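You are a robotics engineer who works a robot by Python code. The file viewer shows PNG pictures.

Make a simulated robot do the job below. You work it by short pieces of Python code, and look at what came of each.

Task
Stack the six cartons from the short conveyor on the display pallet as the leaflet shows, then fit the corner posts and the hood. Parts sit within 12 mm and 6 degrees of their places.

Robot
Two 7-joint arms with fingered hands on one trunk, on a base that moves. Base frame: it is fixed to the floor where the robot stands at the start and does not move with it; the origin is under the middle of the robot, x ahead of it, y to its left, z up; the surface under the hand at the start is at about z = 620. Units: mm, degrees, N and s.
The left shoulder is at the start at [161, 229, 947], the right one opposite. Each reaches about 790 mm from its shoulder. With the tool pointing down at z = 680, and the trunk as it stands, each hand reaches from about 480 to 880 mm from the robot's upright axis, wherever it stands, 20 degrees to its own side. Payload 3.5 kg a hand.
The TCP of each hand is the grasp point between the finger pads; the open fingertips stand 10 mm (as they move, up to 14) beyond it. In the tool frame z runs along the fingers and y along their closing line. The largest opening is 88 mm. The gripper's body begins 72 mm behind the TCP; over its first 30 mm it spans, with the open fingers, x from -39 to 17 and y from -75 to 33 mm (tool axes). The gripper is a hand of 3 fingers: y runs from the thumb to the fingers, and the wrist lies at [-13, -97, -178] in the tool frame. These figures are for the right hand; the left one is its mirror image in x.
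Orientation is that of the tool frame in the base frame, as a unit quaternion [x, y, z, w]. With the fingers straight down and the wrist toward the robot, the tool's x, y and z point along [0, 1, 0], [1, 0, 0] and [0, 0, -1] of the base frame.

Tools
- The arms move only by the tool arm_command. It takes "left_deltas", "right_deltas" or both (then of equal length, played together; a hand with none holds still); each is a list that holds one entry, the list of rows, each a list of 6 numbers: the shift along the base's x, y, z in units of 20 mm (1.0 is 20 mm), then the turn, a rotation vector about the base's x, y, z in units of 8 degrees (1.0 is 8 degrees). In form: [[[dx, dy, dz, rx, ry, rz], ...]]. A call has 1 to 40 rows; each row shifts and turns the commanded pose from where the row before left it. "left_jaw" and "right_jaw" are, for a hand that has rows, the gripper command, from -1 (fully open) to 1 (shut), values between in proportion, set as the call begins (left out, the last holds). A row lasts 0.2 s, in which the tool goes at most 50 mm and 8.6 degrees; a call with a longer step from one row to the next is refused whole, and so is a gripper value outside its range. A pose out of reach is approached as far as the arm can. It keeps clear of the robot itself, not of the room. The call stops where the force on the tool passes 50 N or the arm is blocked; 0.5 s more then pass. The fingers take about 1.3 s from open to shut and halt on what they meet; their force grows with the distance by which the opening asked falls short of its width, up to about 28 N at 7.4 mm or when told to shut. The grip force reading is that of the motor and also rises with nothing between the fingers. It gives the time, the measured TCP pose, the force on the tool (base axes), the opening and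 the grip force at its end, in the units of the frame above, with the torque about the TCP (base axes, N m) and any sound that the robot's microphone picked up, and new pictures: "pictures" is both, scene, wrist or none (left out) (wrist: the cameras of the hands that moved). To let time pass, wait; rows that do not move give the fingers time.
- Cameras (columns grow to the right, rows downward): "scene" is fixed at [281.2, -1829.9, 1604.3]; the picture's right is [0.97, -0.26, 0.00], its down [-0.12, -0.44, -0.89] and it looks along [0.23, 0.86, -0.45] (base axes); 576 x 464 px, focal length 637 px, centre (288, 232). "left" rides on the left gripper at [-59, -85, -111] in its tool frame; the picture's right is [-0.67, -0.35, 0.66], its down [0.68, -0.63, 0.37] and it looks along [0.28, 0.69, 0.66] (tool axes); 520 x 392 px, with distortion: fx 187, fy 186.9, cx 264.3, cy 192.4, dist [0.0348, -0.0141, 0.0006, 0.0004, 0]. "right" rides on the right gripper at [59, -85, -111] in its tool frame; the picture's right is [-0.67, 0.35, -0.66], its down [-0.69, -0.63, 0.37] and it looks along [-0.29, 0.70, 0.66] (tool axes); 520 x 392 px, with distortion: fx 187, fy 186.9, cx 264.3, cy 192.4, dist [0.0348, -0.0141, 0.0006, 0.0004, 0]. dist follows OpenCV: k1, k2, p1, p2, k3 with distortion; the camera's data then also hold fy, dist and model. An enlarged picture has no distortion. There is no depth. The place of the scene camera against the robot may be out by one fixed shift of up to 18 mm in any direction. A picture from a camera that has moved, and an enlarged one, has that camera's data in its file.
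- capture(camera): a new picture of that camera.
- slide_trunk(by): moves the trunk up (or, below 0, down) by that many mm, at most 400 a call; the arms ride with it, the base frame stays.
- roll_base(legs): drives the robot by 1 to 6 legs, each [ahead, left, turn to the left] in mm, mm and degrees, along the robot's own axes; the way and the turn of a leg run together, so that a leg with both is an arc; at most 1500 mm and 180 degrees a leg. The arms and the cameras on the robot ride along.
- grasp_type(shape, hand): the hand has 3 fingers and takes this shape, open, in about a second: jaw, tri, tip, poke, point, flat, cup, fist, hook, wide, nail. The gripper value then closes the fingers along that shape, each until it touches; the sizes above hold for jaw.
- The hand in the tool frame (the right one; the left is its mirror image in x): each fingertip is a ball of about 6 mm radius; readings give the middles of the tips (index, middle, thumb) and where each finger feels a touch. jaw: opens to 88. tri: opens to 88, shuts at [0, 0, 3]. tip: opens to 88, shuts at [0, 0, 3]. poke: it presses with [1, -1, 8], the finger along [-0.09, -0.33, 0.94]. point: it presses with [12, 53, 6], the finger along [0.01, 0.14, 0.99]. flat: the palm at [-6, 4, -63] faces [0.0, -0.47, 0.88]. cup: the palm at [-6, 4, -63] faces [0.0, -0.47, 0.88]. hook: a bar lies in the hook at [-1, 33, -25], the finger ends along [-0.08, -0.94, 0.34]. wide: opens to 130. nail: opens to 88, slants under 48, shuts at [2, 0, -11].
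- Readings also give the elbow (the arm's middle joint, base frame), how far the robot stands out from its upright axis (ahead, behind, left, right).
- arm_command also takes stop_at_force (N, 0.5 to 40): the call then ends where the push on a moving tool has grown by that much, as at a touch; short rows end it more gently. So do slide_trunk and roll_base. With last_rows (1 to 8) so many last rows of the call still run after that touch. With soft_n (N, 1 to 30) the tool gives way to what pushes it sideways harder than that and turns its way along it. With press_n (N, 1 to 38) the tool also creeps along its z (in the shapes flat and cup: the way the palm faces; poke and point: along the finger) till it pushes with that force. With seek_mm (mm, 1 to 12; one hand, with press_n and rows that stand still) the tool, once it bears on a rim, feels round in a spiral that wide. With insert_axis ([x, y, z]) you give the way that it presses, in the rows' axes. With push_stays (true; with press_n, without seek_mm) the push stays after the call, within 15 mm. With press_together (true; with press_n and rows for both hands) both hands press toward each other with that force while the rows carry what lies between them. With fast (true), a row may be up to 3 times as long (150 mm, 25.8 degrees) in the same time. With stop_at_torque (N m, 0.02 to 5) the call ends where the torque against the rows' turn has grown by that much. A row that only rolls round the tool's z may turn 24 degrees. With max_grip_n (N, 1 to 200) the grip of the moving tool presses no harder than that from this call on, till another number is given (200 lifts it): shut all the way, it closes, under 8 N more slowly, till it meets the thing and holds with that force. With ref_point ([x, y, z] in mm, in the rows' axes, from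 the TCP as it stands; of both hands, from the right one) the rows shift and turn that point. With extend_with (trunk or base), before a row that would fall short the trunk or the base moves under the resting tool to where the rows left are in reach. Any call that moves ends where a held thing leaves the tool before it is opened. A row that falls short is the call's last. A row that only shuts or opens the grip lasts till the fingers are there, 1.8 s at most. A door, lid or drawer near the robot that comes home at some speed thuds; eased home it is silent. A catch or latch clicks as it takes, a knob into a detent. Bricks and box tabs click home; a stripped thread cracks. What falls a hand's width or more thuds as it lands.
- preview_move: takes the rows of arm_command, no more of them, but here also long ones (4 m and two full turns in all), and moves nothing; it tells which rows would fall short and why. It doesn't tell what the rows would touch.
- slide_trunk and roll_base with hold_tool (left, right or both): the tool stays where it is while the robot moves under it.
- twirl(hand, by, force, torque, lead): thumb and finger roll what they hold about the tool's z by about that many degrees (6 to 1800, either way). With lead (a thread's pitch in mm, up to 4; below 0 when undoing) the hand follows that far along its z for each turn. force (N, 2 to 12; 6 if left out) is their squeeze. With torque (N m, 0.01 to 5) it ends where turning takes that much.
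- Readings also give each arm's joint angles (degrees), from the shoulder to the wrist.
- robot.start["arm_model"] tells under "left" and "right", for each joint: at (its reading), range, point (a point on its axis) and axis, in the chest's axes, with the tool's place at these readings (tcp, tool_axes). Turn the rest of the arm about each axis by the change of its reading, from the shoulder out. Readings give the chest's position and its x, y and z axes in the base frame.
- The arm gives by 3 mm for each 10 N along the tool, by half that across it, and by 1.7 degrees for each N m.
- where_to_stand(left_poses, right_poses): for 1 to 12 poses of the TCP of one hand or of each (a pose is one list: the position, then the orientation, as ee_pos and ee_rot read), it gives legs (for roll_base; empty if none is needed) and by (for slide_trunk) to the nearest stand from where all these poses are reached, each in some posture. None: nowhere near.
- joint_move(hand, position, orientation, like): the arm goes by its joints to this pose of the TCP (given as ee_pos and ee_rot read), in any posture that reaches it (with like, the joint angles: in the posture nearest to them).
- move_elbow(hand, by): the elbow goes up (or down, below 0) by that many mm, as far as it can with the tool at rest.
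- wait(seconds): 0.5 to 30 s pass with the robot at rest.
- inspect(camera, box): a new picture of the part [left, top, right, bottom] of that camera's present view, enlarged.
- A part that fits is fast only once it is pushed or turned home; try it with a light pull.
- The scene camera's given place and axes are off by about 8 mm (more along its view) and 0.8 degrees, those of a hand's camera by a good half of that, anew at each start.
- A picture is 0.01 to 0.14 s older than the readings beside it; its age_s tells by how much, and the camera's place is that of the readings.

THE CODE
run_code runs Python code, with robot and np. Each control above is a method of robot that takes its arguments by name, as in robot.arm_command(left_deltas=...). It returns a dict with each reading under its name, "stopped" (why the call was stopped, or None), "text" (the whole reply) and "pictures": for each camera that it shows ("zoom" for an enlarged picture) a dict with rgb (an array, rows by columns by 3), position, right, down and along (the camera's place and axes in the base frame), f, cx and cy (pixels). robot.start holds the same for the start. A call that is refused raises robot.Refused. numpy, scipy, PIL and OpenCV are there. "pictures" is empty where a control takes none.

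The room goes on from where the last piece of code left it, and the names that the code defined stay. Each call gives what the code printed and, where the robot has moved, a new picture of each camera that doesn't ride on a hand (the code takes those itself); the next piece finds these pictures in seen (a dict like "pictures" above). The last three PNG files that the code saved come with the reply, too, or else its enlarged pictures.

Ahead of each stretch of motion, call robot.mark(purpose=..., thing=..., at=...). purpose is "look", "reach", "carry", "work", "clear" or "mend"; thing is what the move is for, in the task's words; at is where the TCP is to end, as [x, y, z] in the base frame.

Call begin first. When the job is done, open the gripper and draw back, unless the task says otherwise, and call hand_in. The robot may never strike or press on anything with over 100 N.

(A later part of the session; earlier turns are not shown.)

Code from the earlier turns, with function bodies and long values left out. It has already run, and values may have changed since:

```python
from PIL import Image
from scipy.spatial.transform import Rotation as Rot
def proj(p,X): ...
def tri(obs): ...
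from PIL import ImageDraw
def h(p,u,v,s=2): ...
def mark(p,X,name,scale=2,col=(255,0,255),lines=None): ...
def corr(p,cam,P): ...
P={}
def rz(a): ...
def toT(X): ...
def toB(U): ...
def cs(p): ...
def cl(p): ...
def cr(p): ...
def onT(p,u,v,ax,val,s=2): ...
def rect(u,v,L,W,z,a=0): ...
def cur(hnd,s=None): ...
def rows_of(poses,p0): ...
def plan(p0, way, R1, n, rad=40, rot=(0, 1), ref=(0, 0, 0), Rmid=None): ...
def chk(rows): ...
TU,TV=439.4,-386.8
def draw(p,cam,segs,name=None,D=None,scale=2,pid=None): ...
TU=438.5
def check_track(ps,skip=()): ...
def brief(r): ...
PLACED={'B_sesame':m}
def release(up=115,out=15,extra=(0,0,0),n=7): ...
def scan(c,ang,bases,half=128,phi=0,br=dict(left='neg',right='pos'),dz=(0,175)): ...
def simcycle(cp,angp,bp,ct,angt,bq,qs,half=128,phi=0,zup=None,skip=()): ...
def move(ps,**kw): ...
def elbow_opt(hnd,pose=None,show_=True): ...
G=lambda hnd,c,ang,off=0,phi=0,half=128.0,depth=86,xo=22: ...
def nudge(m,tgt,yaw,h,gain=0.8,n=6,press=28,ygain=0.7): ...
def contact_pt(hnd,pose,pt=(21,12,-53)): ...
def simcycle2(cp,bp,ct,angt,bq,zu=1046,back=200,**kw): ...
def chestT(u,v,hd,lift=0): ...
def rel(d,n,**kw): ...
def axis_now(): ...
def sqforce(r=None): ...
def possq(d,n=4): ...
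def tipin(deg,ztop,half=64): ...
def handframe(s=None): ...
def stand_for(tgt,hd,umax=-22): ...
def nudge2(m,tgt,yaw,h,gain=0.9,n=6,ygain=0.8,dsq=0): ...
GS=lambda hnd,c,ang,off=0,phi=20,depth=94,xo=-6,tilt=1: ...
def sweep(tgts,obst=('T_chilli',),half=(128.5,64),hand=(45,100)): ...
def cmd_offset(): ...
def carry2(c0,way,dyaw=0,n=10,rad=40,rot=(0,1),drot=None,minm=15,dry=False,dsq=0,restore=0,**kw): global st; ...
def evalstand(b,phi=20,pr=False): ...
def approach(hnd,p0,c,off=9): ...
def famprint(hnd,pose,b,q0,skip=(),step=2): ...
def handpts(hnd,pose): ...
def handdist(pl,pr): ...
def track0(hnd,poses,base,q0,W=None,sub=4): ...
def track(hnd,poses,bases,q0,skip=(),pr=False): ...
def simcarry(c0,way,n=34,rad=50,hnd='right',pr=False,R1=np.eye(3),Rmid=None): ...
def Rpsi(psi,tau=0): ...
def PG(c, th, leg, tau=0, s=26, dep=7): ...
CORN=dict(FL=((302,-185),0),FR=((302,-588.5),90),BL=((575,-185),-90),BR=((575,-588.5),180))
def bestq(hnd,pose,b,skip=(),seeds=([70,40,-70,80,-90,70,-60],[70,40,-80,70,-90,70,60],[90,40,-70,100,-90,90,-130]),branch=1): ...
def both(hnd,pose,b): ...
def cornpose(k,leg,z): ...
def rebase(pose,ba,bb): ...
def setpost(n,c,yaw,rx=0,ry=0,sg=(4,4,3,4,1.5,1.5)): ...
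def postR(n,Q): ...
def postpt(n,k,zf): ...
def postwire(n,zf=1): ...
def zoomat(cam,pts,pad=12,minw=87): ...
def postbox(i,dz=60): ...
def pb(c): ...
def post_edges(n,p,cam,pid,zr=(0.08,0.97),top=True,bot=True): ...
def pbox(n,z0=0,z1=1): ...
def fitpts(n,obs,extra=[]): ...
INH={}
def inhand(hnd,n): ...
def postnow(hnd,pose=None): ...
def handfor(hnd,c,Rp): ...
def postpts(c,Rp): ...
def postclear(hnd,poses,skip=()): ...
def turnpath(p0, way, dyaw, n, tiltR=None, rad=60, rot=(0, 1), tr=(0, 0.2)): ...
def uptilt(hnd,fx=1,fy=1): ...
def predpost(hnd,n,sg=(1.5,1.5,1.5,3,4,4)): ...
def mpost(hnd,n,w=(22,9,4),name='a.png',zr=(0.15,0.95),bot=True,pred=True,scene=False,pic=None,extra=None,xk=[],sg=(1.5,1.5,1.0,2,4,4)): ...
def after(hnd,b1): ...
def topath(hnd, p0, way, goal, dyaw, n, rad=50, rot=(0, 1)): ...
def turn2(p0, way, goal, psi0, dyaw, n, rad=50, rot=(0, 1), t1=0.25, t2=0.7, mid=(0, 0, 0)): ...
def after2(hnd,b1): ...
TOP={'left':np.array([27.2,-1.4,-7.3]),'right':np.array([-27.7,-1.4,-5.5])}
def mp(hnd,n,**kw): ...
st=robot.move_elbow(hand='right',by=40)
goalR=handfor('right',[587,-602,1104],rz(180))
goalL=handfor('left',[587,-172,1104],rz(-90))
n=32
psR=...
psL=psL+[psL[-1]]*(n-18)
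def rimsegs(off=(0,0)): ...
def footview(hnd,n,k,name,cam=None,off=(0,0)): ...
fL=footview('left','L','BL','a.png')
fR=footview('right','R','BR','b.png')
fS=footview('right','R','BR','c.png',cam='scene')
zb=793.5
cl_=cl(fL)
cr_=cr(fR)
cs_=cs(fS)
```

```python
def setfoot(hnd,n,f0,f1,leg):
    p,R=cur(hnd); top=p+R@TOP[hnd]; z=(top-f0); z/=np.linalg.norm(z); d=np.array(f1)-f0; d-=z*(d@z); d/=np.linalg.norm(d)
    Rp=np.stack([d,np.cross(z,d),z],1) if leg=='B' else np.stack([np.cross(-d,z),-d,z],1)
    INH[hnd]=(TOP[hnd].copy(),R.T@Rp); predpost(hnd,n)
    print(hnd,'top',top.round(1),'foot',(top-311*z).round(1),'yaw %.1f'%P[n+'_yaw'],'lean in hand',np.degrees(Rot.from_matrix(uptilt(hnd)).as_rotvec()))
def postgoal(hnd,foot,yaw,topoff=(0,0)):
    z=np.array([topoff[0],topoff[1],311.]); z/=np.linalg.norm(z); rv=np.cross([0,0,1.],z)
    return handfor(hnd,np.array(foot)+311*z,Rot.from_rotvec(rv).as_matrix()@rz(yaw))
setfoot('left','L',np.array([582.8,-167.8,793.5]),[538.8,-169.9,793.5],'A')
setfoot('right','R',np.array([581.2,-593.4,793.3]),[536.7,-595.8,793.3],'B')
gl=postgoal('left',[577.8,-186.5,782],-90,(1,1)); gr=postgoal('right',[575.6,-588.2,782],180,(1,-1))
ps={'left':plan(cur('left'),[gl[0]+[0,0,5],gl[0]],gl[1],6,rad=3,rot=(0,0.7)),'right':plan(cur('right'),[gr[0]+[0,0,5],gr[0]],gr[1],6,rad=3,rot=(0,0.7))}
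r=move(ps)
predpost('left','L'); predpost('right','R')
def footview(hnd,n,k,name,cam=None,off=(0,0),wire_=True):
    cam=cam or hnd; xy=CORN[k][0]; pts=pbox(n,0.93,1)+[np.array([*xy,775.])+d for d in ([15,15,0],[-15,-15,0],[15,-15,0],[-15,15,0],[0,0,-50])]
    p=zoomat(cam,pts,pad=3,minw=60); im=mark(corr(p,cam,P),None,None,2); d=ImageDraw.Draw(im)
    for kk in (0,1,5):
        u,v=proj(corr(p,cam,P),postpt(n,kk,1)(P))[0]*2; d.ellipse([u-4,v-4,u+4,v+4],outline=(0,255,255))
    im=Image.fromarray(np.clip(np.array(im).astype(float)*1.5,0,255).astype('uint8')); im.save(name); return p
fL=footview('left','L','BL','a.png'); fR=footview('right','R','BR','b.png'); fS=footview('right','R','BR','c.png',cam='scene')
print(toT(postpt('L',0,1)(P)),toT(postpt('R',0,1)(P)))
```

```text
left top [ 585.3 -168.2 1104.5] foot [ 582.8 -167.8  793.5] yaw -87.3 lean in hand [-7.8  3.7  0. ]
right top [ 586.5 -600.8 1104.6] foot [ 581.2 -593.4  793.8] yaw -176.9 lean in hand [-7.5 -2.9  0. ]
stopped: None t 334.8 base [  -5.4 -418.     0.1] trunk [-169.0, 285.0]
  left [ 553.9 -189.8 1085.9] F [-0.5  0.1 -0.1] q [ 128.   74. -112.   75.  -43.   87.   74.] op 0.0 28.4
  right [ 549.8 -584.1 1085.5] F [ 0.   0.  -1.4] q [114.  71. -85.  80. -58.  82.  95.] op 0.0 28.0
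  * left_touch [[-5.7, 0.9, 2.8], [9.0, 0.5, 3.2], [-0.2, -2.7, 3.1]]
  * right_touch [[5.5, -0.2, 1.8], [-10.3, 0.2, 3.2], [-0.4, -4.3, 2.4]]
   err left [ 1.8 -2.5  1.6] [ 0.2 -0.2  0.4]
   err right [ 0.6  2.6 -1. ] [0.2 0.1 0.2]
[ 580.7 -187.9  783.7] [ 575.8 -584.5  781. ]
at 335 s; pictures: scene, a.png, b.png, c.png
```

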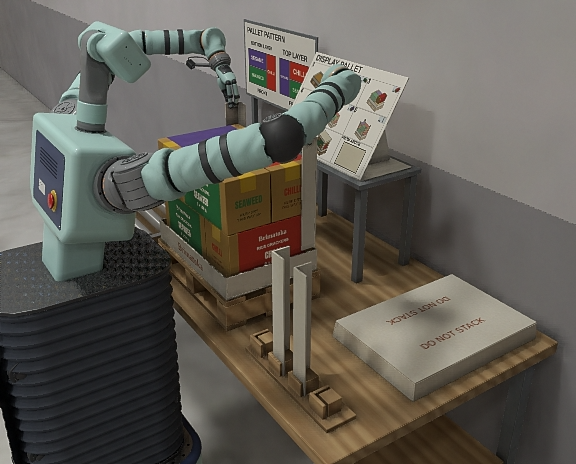

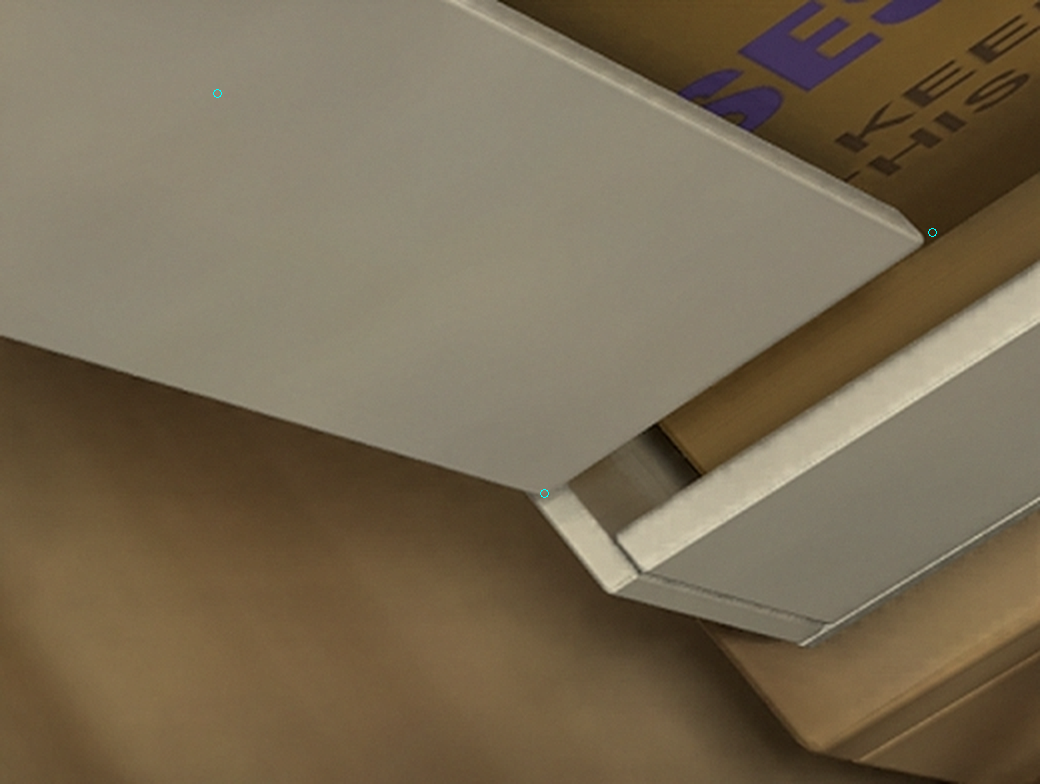

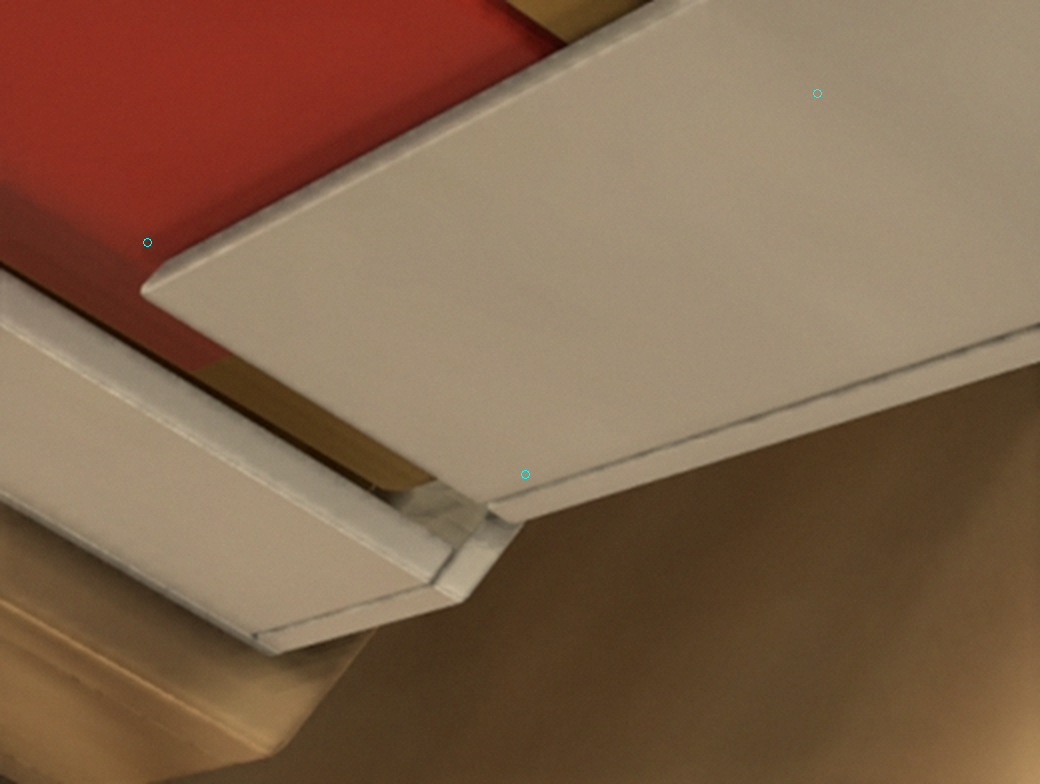

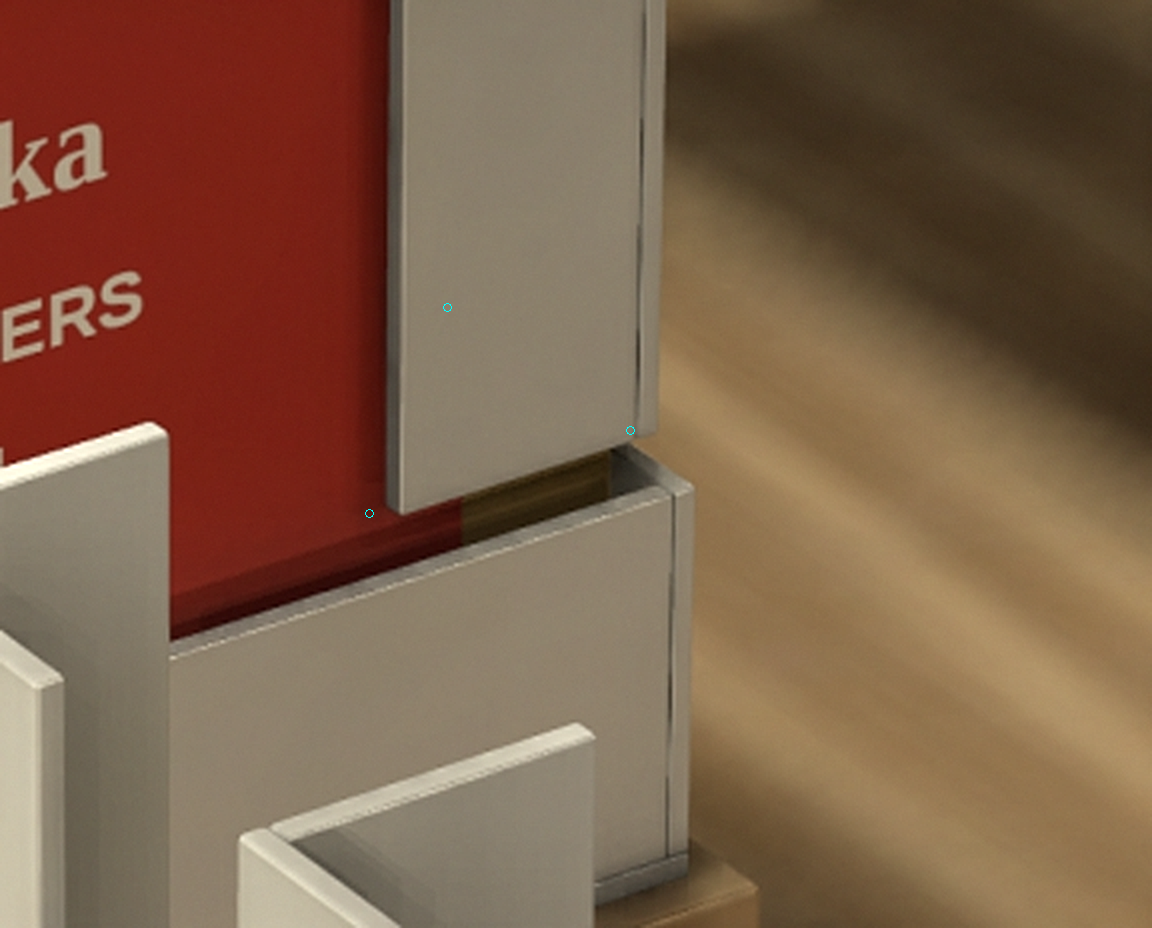

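```python
cl_=cl(fL); cr_=cr(fR); cs_=cs(fS)
print('L foot',onT(cl_,546,496,2,783.7),onT(cl_,925,239,2,783.7),'rim inner corner',onT(cl_,615,538,2,775),'outer',onT(cl_,613,596,2,775),'inner left',onT(cl_,1039,261,2,775))
print('R foot',onT(cr_,517,523,2,781),onT(cr_,140,291,2,781),'rim inner corner',onT(cr_,455,549,2,775),'outer',onT(cr_,461,604,2,775),'inner',onT(cr_,0,268,2,775))
for nm,a,b in (('foot0',(517,523),(657,434)),('foot5',(140,291),(402,514)),('rim',(461,604),(694,488))):
    x=tri([h(cr_,*a),h(cs_,*b)]); print(nm,toT(x[0]),x[1])
print(postnow('left')[0],postnow('right')[0])
```

```text
L foot [ 580.8 -187.7  783.7] [ 536.6 -188.2  783.7] rim inner corner [ 579.9 -183.9  775. ] outer [ 583.7 -180.2  775. ] inner left [ 531.3 -184.1  775. ]
R foot [ 578.2 -588.3  781. ] [ 533.5 -588.3  781. ] rim inner corner [ 576.  -591.5  775. ] outer [ 580.  -595.1  775. ] inner [ 522.6 -591.1  775. ]
foot0 [ 577.9 -588.3  781.5] [0.2, 0.2]
foot5 [ 533.4 -588.6  782.1] [0.1, 0.1]
rim [ 579.7 -595.   775.3] [0.3, 0.3]
[ 580.6 -187.8 1094.7] [ 577.2 -586.5 1092. ]
at 335 s; pictures: none, as the robot has not moved
```

```python
setfoot('left','L',np.array([580.8,-187.7,783.7]),[536.6,-188.2,783.7],'A')
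setfoot('right','R',np.array([578.1,-588.3,781.3]),[533.5,-588.4,781.3],'B')
def foot(hnd): c,Rp=postnow(hnd); return c-311*Rp[:,2]
r=rel(dict(left=[-3.2,1.4,-3],right=[-4.0,-1.8,-1.5]),3)
print(foot('left'),foot('right'))
predpost('left','L'); predpost('right','R')
fL=footview('left','L','BL','a.png'); fR=footview('right','R','BR','b.png'); fS=footview('right','R','BR','c.png',cam='scene')
```

```text
left top [ 580.6 -187.8 1094.7] foot [ 580.8 -187.7  783.7] yaw -89.4 lean in hand [-7.8  3.7  0. ]
right top [ 577.2 -586.5 1092. ] foot [ 578.1 -588.3  781. ] yaw -179.9 lean in hand [-8.2 -2.4  0. ]
stopped: None t 335.9 base [  -5.4 -418.     0.1] trunk [-169.0, 285.0]
  left [ 550.  -186.7 1081. ] F [0.3 0.1 0. ] q [ 128.   74. -113.   76.  -43.   86.   75.] op 0.0 28.0
  right [ 544.5 -586.3 1085.5] F [ 0.3 -1.  -1. ] q [114.  72. -85.  82. -58.  82.  96.] op 0.0 28.0
  * left_touch [[-4.7, 1.1, 2.4], [9.3, 1.1, 2.8], [0.4, -3.3, 2.9]]
  * right_touch [[5.5, 0.1, 1.6], [-9.5, -0.1, 2.8], [0.0, -3.7, 2.5]]
[ 576.9 -184.6  778.8] [ 572.9 -589.9  781. ]
at 336 s; pictures: scene, a.png, b.png, c.png
```

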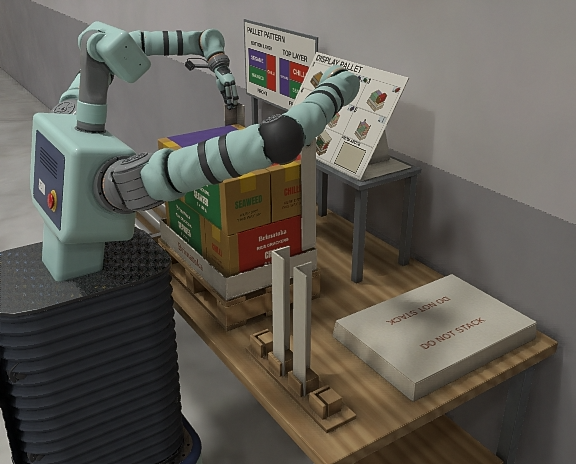

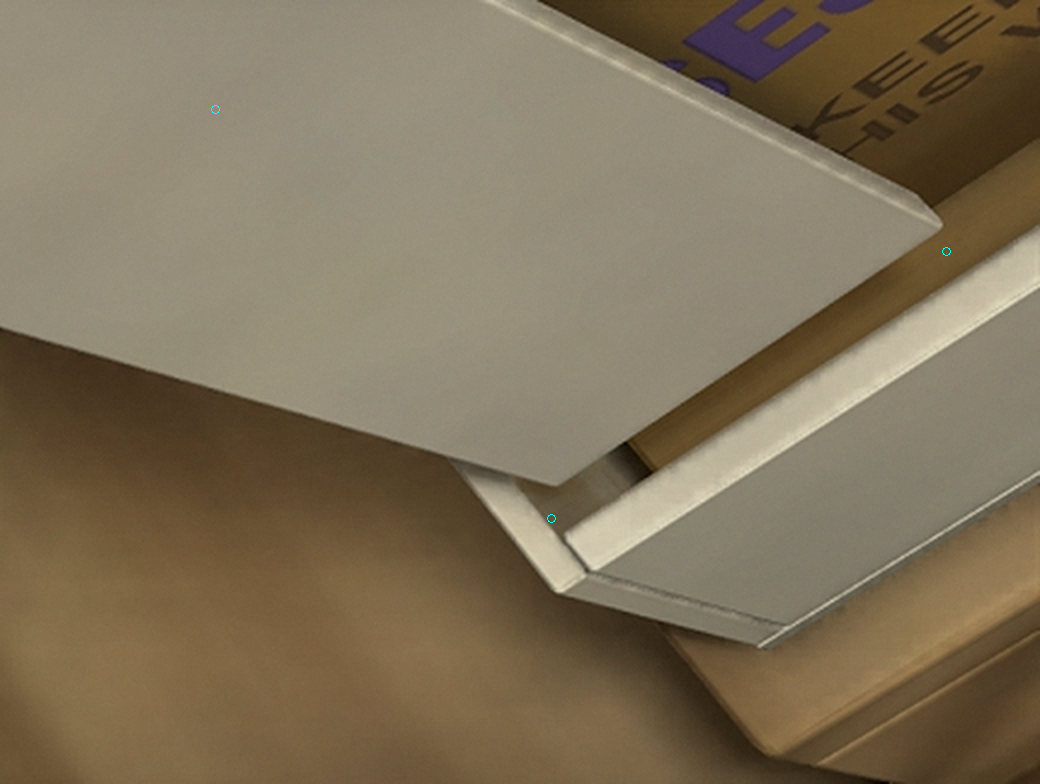

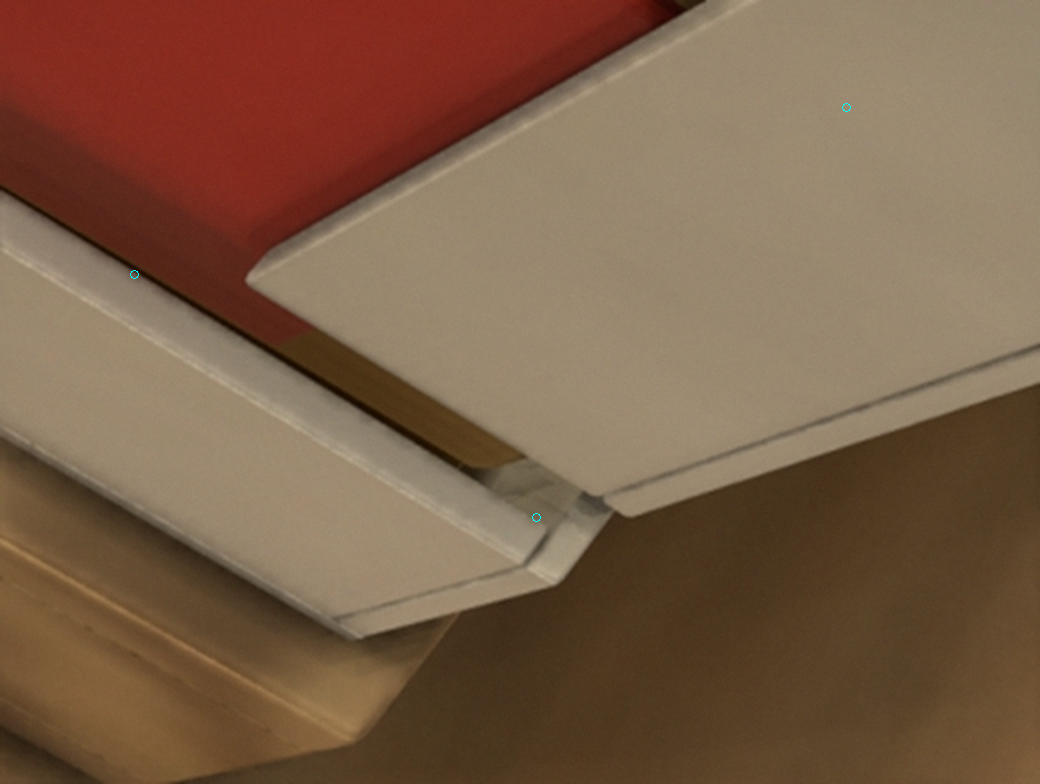

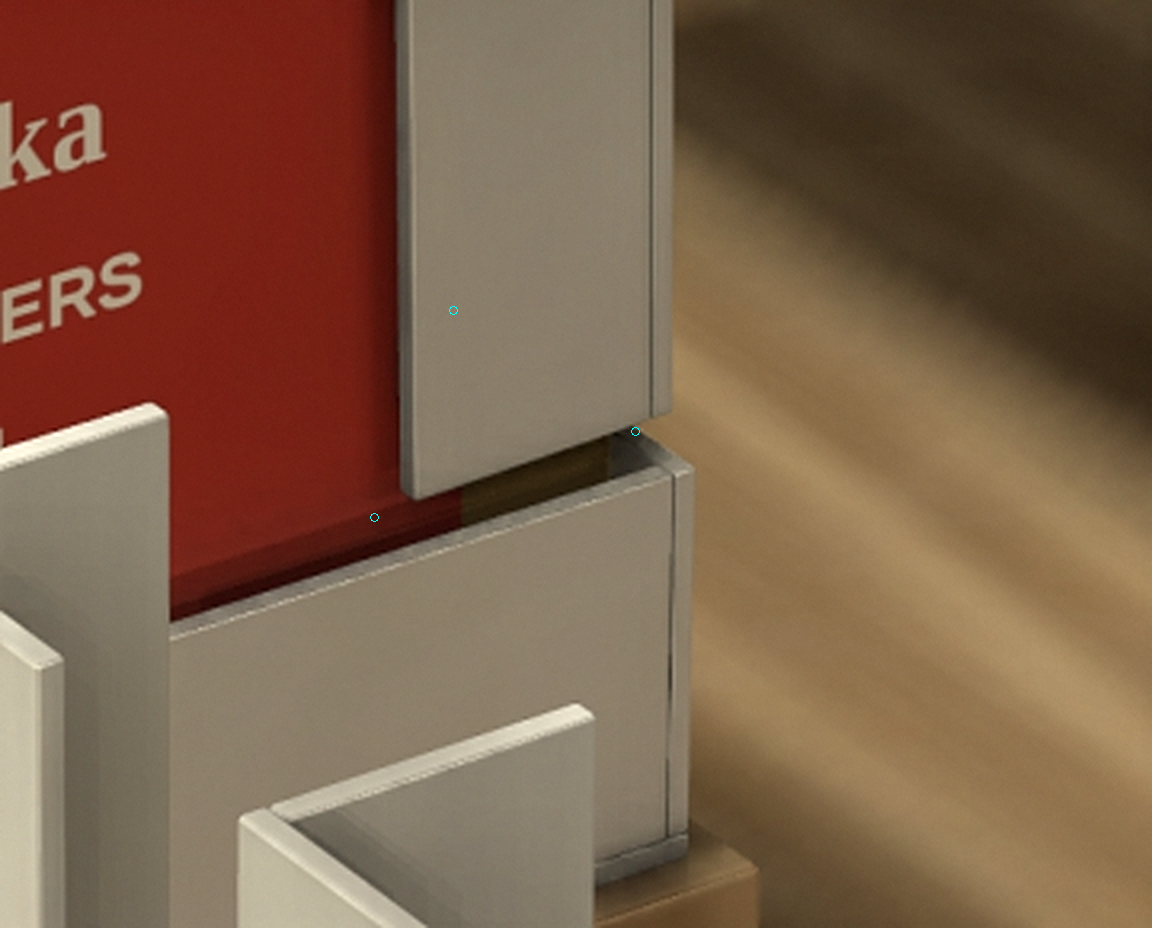

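```python
cl_=cl(fL); cr_=cr(fR); cs_=cs(fS)
f0=onT(cl_,557,487,2,778.8); f1=onT(cl_,944,224,2,778.8)
print('L foot',f0,f1,'rim inner corner',onT(cl_,565,535,2,775)); setfoot('left','L',f0,f1,'A')
f0=onT(cr_,631,518,2,781.3); f1=onT(cr_,245,279,2,781.3)
print('R foot',f0,f1,'rim inner corner',onT(cr_,551,529,2,775)); setfoot('right','R',f0,f1,'B')
x=tri([h(cr_,631,518),h(cs_,672,412)]); print(toT(x[0]),x[1])
gr=postgoal('right',[573.6,-588.8,780],180,(6,-1.5))
ps={'right':plan(cur('right'),[gr[0]],gr[1],4)}
r=move(ps)
predpost('left','L'); predpost('right','R'); print(foot('left'),foot('right'),postnow('right')[0])
fL=footview('left','L','BL','a.png'); fR=footview('right','R','BR','b.png'); fS=footview('right','R','BR','c.png',cam='scene')
```

```text
L foot [ 574.5 -186.4  778.8] [ 530.3 -187.   778.8] rim inner corner [ 577.7 -183.9  775. ]
left top [ 576.7 -184.8 1089.8] foot [ 574.5 -186.4  778.8] yaw -89.3 lean in hand [-7.5  4.1  0. ]
R foot [ 580.6 -586.1  781.3] [ 535.9 -586.   781.3] rim inner corner [ 576.1 -588.8  775. ]
right top [ 571.9 -588.7 1092. ] foot [ 580.6 -586.1  781.1] yaw 179.9 lean in hand [-7.5 -1.   0. ]
[ 581.4 -586.   779.8] [0.5, 0.5]
stopped: None t 337.0 base [  -5.5 -417.9    0.1] trunk [-169.0, 285.0]
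  left [ 550.  -186.7 1081. ] F [ 0.3  0.6 -0.7] q [ 128.   74. -113.   76.  -43.   86.   75.] op 0.0 28.3
  right [ 552.2 -589.8 1085.4] F [ 0.6  1.1 -1.6] q [114.  69. -86.  77. -58.  87.  94.] op 0.0 27.8
  * left_touch [[-5.1, 1.0, 4.1], [9.8, 1.1, 3.4], [0.3, -3.1, 2.4]]
  * right_touch [[5.2, 1.4, 2.0], [-8.6, -0.2, 3.2], [0.1, -3.3, 1.6]]
   err right [ 0.3 -1.9 -0.3] [-0.2  0.2 -0.2]
[ 574.4 -187.   778.8] [ 572.9 -591.9  779.6] [ 579.9 -592.2 1090.5]
at 337 s; pictures: scene, a.png, b.png, c.png
```

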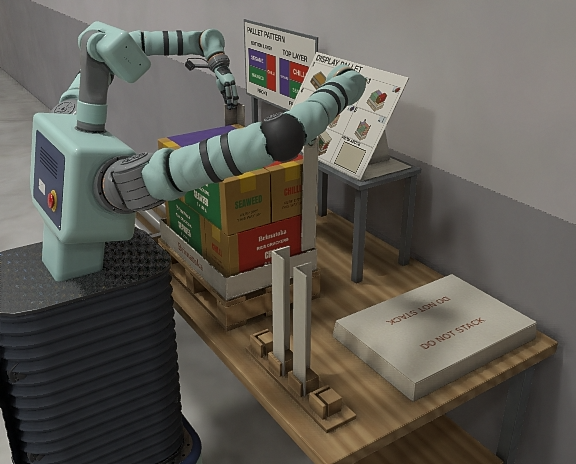

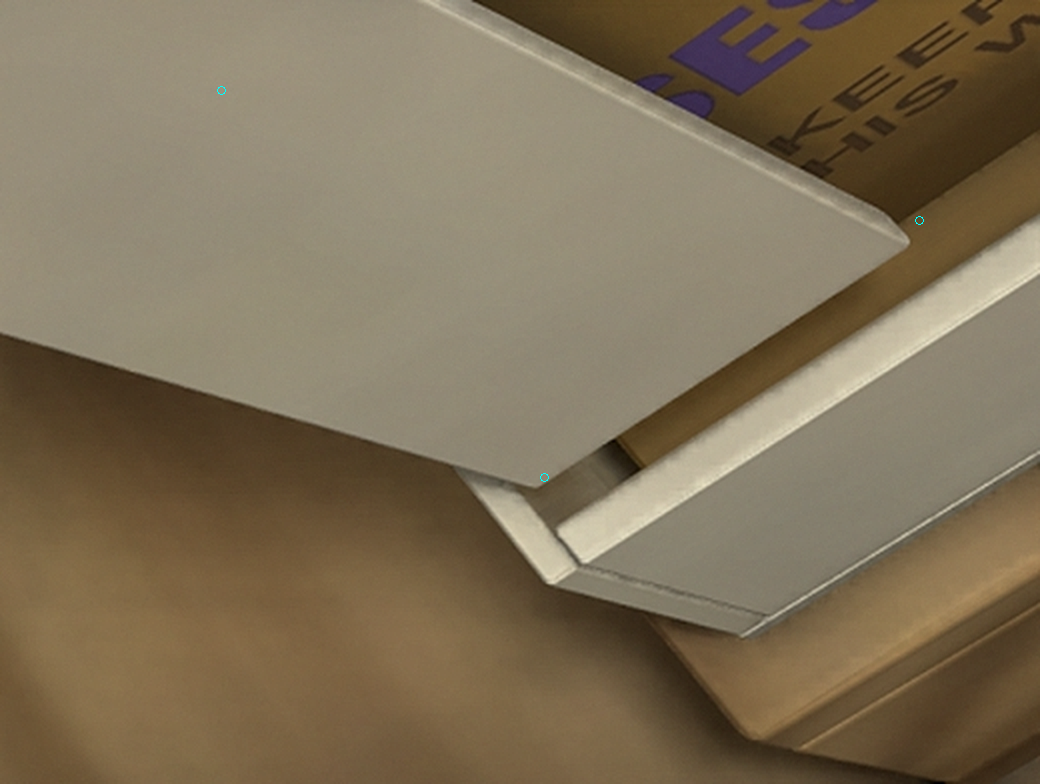

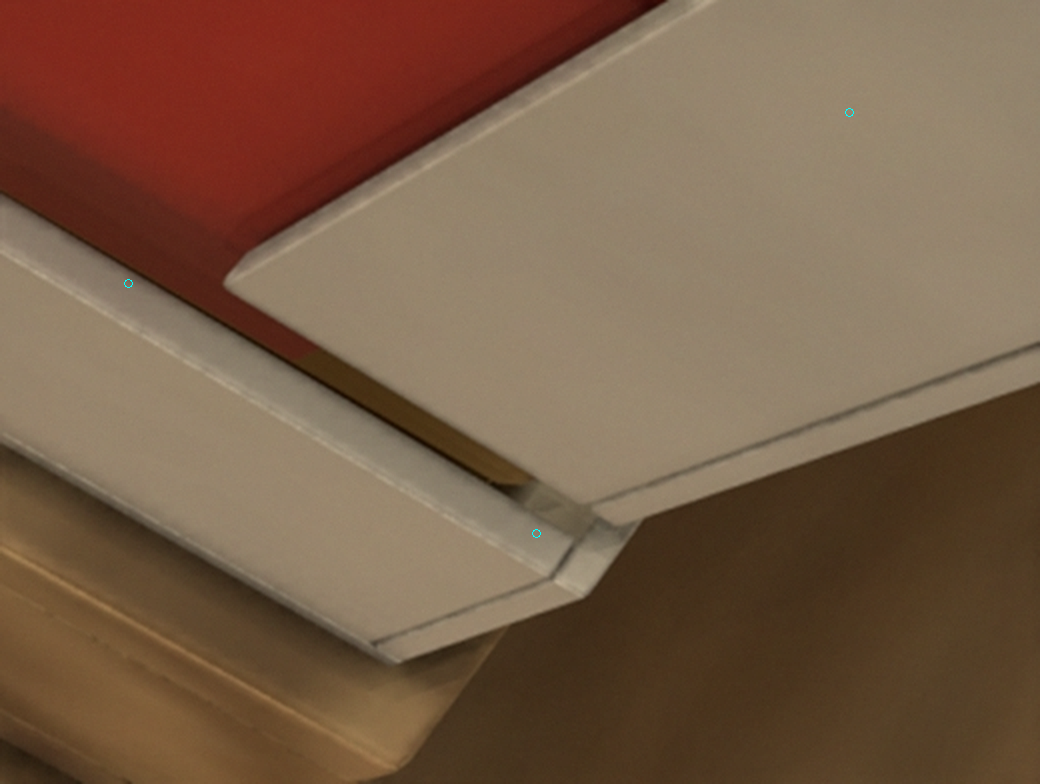

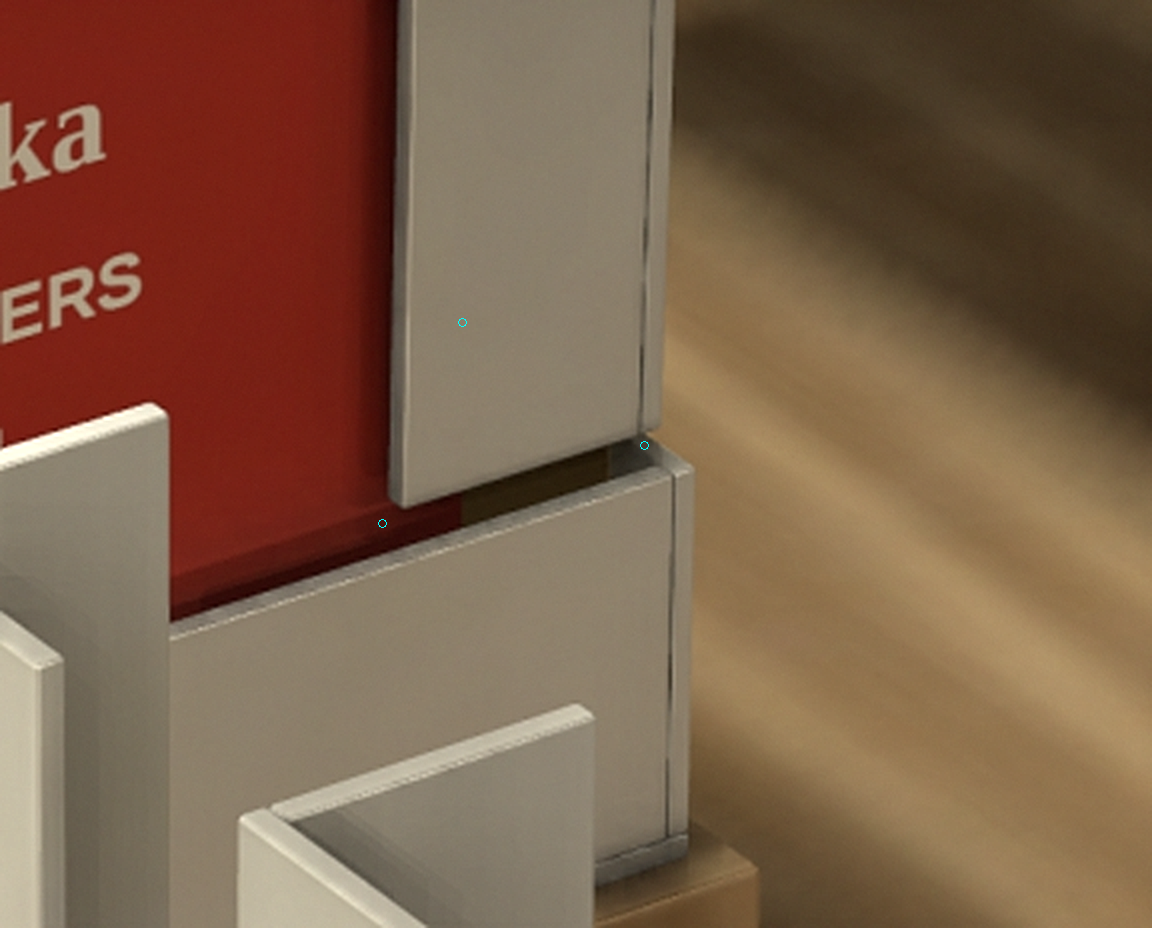

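```python
cr_=cr(fR); cs_=cs(fS)
f0=onT(cr_,616,529,2,779.7); f1=onT(cr_,223,284,2,779.7)
print('R foot',f0,f1,'rim inner corner',onT(cr_,577,542,2,775)); setfoot('right','R',f0,f1,'B')
x=tri([h(cr_,616,529),h(cs_,661,429)]); print(toT(x[0]),x[1])
top=postnow('right')[0]; ft=np.array([570.5,f0[1]-0.5,780.])
gr=postgoal('right',ft,180,(top[0]-ft[0],top[1]-ft[1]))
r=move({'right':plan(cur('right'),[gr[0]],gr[1],4)})
predpost('left','L'); predpost('right','R'); print(foot('left'),foot('right'),postnow('right')[0])
fL=footview('left','L','BL','a.png'); fR=footview('right','R','BR','b.png'); fS=footview('right','R','BR','c.png',cam='scene')
```

```text
R foot [ 579.  -588.4  779.7] [ 534.6 -587.9  779.7] rim inner corner [ 577.6 -589.8  775. ]
right top [ 579.9 -592.2 1090.5] foot [ 579.  -588.4  779.6] yaw 179.3 lean in hand [-6.9  0.1  0. ]
[ 579.  -588.1  778.8] [0.3, 0.3]
stopped: None t 338.1 base [  -5.4 -418.     0.1] trunk [-169.0, 285.0]
  left [ 549.8 -186.8 1081.1] F [-0.6  0.  -1.4] q [ 128.   74. -113.   76.  -43.   86.   75.] op 0.0 28.0
  right [ 551.4 -588.9 1085.6] F [-0.  -0.4 -0.1] q [114.  68. -86.  75. -58.  89.  93.] op 0.0 28.1
  * left_touch [[-4.3, 1.4, 3.1], [9.0, 0.6, 4.1], [-0.1, -2.7, 4.0]]
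  * right_touch [[4.6, 0.1, 2.5], [-9.1, 0.4, 2.9], [-0.4, -4.1, 2.3]]
   err right [-0.6  1.2 -0.9] [-0.  -0.2 -0.1]
[ 573.9 -186.4  778.9] [ 570.9 -587.8  779.2] [ 579.3 -591.  1090.1]
at 338 s; pictures: scene, a.png, b.png, c.png
```

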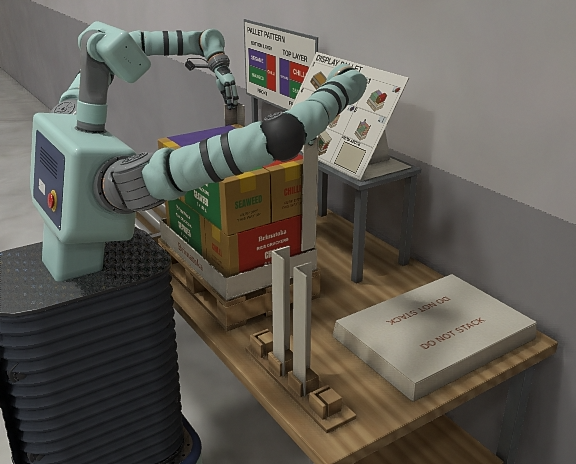

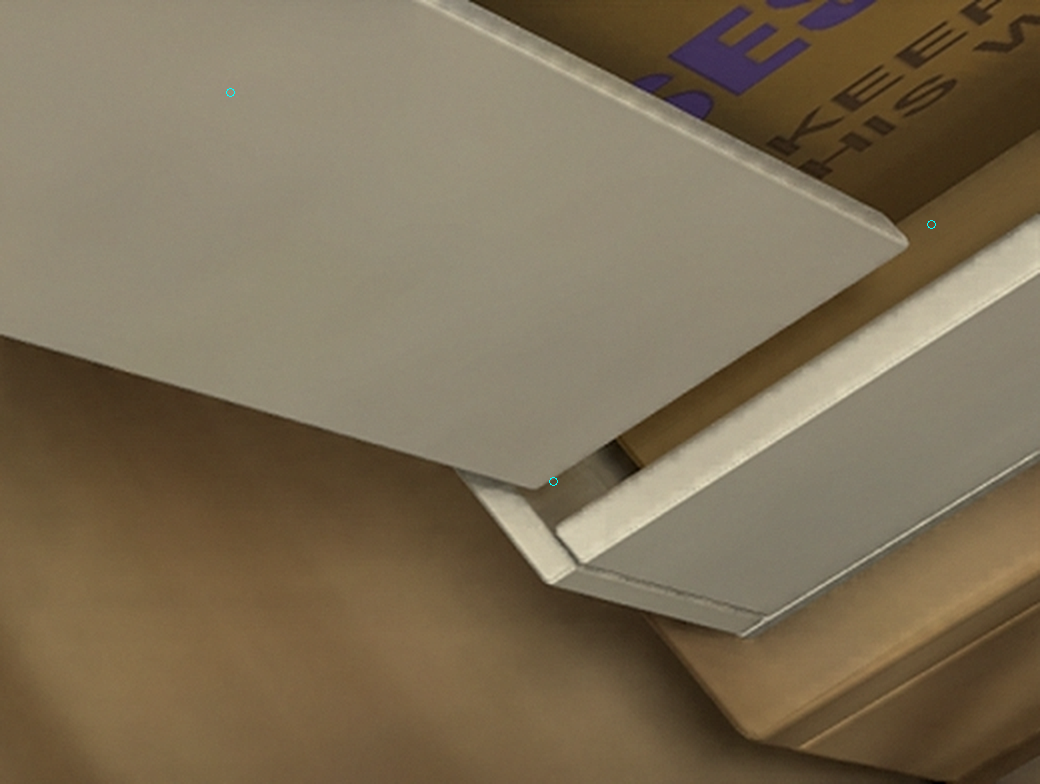

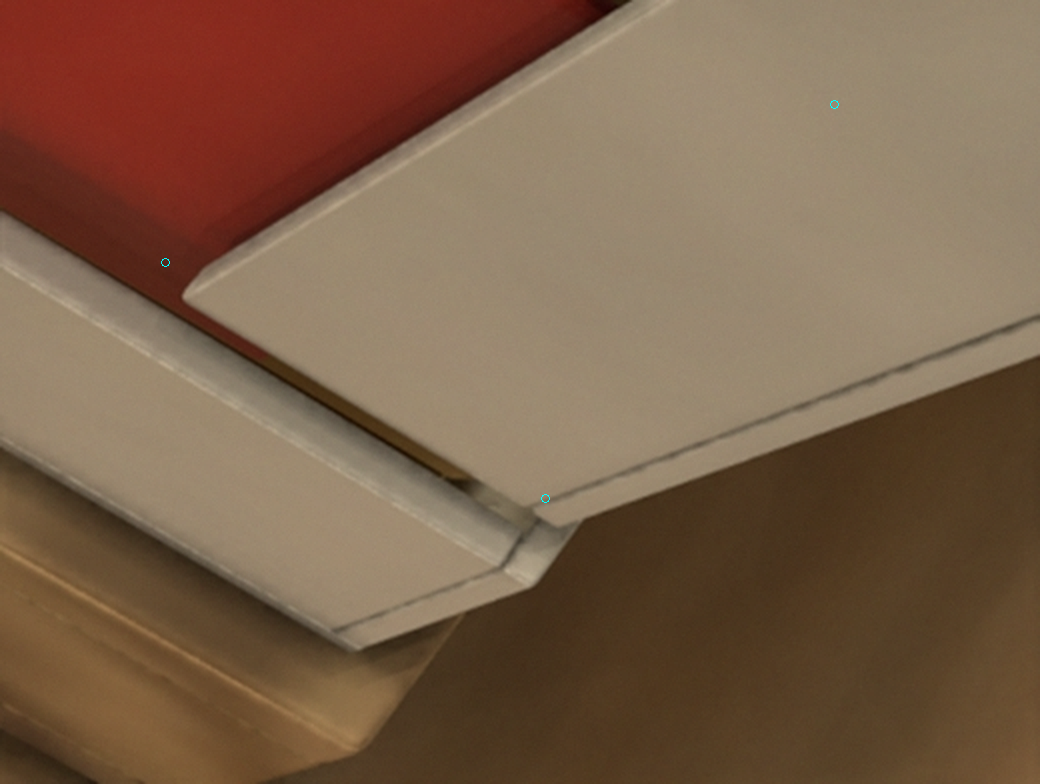

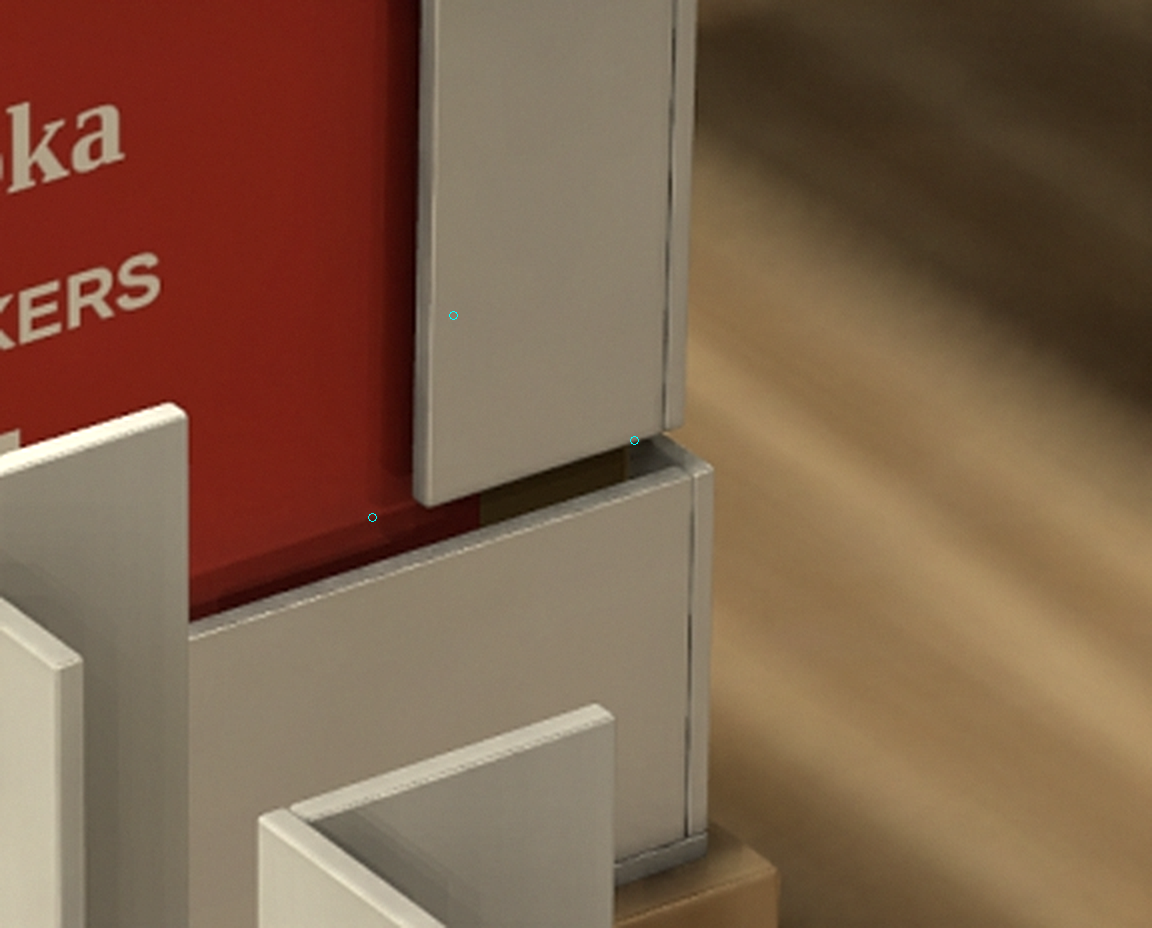

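```python
pts=[np.array([575,-590,1027.])+d for d in ([20,60,0],[-60,-15,0],[20,-15,70],[-40,60,70],[0,0,-30])]
mC=PLACED['T_chilli']; rc=rect(mC[0][0],mC[0][1],256.5,127.6,1027.3,mC[1]); cseg=[(toB(rc[i]),toB(rc[i+1])) for i in range(4)]
zl=zoomat('left',pts,pad=3,minw=50); draw(zl,'left',cseg,'a.png')
zr=zoomat('right',pts,pad=3,minw=50); draw(zr,'right',cseg,'b.png')
zs=zoomat('scene',pts+[np.array([575,-590,770.])],pad=3,minw=50); draw(zs,'scene',cseg,'c.png')
print(st['right_fingertips'],st['right_ft_torque'])
```

```text
[[5.5, 2.4, 2.9], [-9.9, 4.1, 2.5], [0.1, -7.2, 0.8]] [0.0, -0.07, -0.01]
at 338 s; pictures: a.png, b.png, c.png
```

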